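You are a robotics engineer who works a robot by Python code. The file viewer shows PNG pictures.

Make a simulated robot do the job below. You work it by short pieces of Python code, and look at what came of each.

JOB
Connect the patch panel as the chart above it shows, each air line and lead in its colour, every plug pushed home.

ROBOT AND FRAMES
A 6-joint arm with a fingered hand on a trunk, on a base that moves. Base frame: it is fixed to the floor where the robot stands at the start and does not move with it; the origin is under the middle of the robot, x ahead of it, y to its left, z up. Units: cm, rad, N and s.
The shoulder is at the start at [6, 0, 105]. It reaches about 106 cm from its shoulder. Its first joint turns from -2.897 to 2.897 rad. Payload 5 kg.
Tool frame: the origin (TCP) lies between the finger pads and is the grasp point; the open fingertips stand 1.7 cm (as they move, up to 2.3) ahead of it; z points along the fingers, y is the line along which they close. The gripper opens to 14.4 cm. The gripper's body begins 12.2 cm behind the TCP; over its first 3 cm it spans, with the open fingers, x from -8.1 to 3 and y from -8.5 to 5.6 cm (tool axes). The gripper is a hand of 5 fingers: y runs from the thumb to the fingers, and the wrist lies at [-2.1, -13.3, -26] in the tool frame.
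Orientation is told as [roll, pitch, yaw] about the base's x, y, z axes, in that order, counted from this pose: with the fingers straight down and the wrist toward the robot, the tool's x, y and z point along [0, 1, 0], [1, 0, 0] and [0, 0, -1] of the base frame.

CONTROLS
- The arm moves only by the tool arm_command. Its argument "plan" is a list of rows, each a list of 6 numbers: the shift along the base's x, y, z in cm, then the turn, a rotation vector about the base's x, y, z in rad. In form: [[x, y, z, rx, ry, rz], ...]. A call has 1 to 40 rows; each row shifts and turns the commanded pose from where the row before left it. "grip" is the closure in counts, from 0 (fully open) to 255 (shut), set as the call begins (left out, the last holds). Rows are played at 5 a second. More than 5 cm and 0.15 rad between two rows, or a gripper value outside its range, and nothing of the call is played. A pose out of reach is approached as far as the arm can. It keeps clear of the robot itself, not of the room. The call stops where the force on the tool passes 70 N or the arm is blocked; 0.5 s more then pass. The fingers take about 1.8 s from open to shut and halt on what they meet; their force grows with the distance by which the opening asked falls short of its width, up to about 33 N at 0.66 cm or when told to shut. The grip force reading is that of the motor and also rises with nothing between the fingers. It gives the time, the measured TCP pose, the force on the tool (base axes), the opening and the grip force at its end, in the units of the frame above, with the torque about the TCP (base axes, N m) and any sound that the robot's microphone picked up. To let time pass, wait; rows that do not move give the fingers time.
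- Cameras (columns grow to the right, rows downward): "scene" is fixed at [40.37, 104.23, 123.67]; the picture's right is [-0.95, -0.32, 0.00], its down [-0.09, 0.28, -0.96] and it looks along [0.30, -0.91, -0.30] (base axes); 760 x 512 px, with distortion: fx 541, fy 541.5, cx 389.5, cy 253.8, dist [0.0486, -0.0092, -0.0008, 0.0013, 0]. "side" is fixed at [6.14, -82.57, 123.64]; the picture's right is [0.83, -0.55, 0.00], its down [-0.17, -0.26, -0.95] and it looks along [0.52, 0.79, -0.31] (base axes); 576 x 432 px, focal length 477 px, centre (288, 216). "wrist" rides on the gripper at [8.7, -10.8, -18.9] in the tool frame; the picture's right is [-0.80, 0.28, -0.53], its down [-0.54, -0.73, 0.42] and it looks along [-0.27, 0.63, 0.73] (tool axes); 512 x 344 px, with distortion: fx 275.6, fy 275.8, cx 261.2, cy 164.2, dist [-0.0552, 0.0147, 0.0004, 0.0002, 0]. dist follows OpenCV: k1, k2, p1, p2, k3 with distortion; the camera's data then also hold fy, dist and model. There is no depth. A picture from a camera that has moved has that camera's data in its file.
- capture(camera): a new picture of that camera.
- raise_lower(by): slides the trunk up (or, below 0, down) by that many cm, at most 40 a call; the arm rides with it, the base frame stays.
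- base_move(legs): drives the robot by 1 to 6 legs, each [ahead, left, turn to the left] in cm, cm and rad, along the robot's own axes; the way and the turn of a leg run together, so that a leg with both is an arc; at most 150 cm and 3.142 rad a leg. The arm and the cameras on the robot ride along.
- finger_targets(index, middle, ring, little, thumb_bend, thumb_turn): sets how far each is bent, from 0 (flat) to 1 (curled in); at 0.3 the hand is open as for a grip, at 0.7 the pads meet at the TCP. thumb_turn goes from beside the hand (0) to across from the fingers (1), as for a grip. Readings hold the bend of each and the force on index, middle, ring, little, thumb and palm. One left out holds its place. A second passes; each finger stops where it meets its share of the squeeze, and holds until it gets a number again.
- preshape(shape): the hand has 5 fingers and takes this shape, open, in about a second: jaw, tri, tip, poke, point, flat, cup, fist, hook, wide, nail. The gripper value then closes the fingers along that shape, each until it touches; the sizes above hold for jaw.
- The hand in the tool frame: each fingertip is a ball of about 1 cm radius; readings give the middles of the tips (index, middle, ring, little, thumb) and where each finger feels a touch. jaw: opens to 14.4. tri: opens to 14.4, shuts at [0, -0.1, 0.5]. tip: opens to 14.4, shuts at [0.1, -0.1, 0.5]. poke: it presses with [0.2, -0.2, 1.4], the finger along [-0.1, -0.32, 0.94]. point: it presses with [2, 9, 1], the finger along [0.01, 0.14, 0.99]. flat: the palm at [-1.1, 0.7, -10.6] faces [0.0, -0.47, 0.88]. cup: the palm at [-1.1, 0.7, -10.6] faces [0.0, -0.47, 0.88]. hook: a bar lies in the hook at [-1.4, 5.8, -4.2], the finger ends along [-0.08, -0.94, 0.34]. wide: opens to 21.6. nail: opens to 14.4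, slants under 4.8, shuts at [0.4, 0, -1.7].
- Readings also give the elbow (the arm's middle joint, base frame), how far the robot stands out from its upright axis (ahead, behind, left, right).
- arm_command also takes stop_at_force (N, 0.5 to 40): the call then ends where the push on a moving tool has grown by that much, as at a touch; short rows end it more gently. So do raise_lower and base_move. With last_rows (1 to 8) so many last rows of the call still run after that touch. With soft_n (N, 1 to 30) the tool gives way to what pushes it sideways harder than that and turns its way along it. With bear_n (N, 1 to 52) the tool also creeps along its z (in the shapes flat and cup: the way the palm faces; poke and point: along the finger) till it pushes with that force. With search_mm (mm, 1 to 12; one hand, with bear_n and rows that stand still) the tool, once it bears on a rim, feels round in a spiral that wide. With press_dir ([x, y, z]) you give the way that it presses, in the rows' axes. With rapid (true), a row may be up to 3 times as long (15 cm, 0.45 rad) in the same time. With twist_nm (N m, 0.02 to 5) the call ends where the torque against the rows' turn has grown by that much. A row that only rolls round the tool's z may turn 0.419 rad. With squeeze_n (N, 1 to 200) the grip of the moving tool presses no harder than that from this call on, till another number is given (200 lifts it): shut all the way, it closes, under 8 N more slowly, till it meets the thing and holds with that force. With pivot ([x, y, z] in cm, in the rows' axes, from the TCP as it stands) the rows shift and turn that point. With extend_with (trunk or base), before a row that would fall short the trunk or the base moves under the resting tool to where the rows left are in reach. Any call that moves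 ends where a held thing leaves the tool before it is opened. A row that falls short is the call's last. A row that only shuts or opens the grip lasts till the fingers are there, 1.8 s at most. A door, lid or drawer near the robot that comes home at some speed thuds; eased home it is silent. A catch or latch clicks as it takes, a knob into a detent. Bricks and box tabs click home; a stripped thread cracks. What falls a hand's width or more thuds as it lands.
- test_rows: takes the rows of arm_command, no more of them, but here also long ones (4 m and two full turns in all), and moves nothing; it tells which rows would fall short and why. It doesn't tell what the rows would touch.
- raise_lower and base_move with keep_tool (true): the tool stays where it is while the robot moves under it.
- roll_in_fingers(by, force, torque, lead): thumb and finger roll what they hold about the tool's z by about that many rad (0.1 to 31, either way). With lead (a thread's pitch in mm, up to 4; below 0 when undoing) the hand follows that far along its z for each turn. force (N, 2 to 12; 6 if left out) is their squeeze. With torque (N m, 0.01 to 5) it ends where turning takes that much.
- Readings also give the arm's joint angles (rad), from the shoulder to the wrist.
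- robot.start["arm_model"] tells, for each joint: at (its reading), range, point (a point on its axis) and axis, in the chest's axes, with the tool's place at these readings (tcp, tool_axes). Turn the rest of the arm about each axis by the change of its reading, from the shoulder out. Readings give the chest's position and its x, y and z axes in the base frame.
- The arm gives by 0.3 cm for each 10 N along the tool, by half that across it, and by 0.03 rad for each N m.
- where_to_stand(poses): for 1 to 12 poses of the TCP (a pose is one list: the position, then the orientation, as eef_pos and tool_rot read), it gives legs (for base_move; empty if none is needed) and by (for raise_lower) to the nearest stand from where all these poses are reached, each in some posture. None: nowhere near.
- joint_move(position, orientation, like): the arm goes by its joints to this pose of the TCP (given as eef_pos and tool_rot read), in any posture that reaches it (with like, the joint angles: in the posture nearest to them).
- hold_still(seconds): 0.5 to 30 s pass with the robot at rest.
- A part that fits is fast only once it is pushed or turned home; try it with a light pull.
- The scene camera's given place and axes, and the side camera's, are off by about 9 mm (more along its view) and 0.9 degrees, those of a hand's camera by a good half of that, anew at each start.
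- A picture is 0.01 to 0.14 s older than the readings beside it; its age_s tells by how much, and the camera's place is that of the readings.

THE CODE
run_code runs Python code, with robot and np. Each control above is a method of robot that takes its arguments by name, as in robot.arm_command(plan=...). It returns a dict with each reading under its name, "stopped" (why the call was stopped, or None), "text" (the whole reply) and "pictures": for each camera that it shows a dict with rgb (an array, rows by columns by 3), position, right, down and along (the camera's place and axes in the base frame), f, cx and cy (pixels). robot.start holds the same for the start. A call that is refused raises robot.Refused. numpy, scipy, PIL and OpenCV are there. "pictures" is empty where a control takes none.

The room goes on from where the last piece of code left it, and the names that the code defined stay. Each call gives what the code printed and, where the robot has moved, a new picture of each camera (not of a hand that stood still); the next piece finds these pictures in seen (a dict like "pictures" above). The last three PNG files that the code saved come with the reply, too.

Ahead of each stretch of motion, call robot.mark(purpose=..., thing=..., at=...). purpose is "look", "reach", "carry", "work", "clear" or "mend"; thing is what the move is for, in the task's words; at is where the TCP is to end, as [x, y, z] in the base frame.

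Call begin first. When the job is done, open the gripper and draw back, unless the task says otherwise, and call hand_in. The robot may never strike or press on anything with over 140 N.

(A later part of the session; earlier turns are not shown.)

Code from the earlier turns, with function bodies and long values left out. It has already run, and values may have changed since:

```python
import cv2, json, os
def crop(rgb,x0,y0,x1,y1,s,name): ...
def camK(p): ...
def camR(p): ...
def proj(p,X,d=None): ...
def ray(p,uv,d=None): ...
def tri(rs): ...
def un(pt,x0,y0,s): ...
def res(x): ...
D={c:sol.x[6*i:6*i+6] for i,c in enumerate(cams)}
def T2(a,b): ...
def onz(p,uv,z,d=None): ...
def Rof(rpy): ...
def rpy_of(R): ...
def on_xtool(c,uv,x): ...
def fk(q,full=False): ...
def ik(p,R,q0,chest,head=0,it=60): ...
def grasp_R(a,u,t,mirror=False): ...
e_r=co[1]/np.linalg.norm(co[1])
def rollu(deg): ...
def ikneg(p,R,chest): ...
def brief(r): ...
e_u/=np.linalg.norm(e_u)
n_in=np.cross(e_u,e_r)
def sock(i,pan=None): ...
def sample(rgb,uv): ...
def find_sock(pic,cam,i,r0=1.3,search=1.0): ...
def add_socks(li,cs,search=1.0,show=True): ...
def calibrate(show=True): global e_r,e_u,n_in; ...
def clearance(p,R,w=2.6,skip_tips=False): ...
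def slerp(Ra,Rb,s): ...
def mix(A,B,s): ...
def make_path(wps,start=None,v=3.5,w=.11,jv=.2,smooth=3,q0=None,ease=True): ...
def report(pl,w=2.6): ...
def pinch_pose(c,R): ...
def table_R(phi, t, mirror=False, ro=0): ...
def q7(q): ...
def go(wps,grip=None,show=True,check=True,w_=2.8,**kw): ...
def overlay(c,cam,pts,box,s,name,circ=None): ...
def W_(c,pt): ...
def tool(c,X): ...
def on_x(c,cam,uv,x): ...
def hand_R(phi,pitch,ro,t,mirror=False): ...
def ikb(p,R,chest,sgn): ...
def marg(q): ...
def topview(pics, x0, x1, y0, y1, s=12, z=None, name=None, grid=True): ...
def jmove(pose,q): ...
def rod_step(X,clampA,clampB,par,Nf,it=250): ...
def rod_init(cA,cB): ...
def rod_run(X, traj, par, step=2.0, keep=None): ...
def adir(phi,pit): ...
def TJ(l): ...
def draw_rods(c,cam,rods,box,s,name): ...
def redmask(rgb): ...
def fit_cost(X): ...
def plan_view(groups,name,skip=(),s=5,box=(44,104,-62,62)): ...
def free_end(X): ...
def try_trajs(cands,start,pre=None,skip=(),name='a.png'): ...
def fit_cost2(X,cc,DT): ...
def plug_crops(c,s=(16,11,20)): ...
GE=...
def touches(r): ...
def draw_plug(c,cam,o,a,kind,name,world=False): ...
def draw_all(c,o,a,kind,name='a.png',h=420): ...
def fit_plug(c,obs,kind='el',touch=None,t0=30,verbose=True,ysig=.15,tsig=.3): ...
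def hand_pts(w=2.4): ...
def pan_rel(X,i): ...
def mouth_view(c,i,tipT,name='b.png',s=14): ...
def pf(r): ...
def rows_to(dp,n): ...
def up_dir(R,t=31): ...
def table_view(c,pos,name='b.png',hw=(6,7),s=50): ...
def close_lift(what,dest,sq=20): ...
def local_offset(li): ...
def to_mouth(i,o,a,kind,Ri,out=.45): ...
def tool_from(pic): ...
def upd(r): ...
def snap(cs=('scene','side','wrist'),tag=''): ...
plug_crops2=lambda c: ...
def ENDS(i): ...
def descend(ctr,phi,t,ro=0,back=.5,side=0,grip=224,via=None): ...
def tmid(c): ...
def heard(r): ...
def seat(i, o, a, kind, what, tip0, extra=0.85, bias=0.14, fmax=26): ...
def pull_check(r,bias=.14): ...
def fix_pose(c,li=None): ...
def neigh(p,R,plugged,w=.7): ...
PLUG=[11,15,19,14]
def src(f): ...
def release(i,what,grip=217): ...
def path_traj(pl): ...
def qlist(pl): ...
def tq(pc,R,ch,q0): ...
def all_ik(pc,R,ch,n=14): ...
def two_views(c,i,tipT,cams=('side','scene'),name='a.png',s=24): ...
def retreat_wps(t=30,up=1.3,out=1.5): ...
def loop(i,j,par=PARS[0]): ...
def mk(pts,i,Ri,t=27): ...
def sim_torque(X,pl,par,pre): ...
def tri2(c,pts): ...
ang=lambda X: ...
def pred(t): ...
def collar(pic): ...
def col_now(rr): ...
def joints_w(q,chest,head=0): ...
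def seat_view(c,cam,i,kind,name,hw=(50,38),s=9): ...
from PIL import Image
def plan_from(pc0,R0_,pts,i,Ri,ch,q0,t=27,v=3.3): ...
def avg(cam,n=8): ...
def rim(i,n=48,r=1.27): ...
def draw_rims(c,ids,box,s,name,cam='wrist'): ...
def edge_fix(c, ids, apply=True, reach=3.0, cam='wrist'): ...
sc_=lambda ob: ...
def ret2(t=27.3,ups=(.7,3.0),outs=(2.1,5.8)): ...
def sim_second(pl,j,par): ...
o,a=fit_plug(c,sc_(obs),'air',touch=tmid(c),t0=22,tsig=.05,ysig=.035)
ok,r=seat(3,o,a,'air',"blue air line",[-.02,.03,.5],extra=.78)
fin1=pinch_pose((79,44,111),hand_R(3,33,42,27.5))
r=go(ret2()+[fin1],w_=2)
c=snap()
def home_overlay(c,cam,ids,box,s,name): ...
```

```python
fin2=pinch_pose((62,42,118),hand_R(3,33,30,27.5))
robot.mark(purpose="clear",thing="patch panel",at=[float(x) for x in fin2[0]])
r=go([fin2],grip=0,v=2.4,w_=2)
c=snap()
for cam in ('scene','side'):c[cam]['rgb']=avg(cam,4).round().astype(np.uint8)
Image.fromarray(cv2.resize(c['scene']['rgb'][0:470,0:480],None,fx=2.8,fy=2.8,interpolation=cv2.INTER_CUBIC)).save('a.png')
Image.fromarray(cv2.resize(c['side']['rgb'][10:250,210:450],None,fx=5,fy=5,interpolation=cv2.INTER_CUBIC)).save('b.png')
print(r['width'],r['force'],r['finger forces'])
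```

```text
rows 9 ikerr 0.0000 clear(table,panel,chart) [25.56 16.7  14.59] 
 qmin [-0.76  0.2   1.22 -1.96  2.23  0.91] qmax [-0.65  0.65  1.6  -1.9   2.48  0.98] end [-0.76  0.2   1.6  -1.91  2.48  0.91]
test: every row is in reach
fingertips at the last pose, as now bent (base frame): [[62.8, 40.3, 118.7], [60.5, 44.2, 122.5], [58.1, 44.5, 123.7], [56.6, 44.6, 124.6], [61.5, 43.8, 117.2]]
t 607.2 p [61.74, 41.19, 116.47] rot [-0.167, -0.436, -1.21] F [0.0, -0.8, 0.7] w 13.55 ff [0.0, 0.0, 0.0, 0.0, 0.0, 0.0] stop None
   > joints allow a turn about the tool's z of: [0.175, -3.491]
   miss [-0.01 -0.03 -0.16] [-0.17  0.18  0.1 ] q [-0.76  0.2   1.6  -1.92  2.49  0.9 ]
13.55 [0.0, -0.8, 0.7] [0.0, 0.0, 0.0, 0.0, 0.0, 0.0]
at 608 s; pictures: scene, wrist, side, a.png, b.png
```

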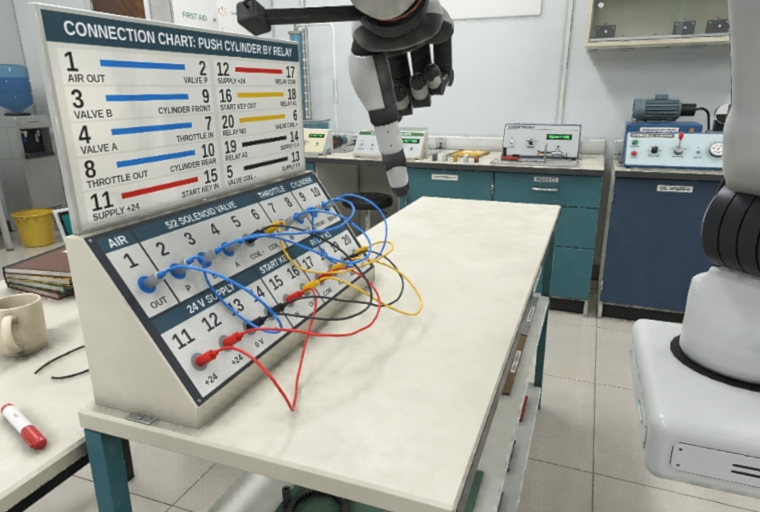

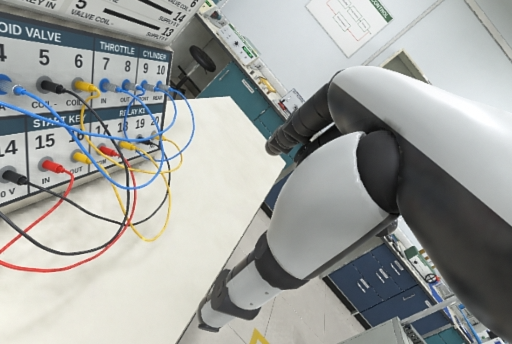

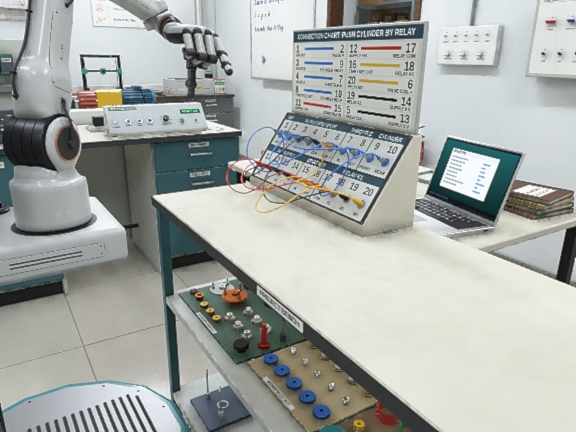

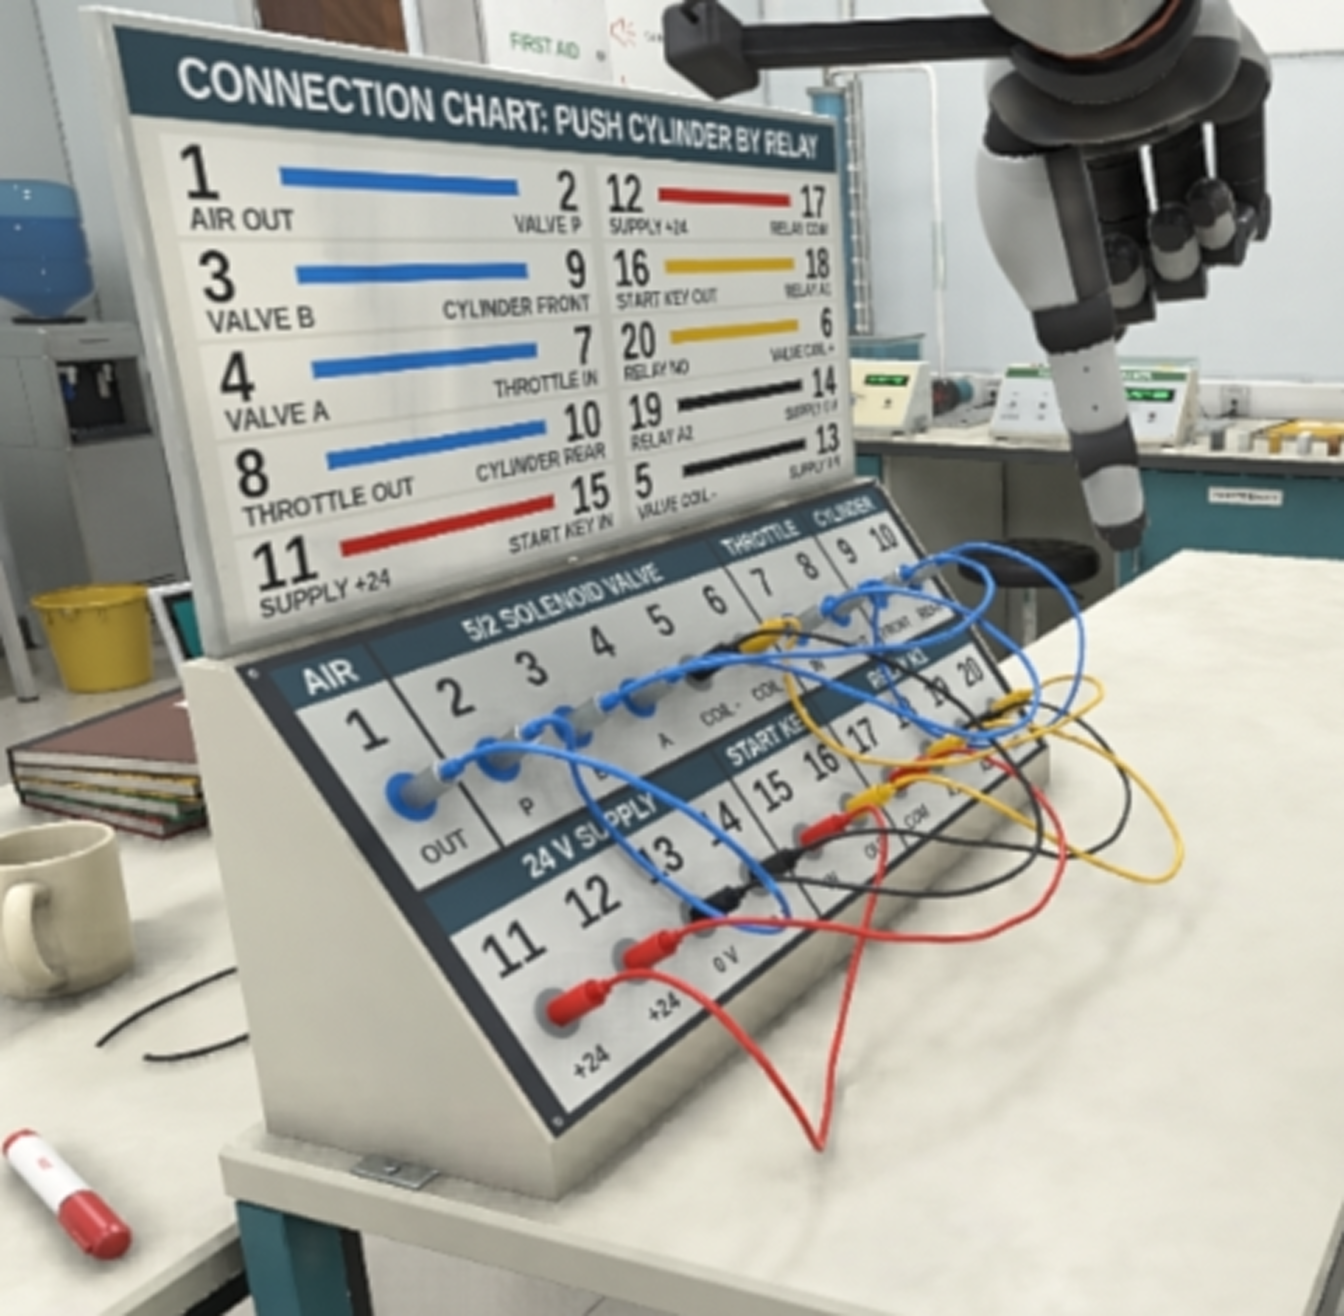

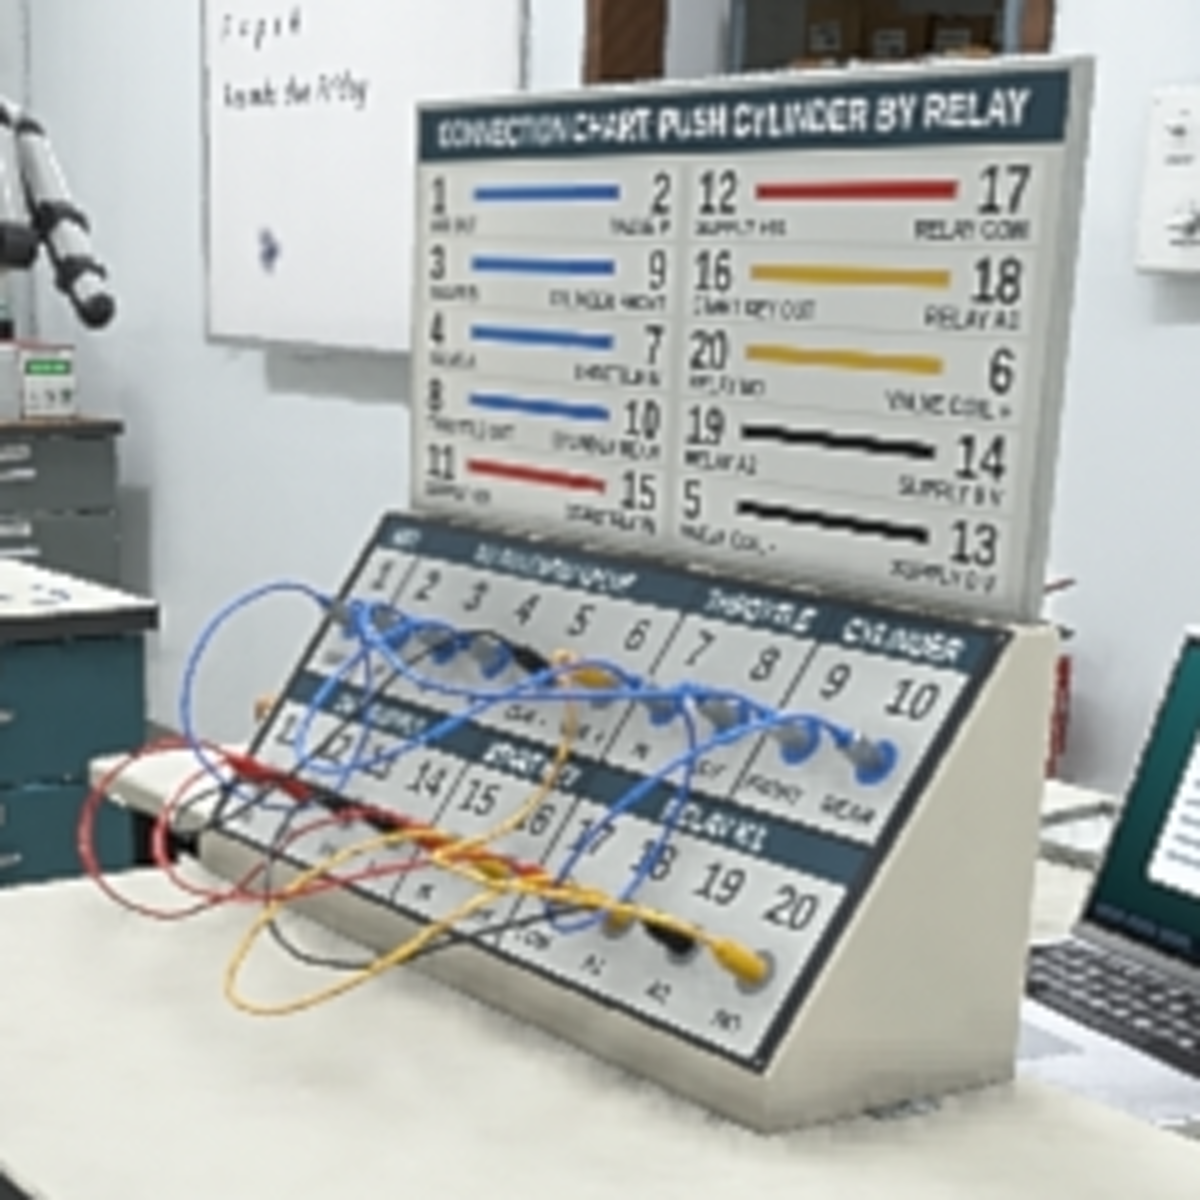

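Request:
hand_in()

```text
Handed in.
```

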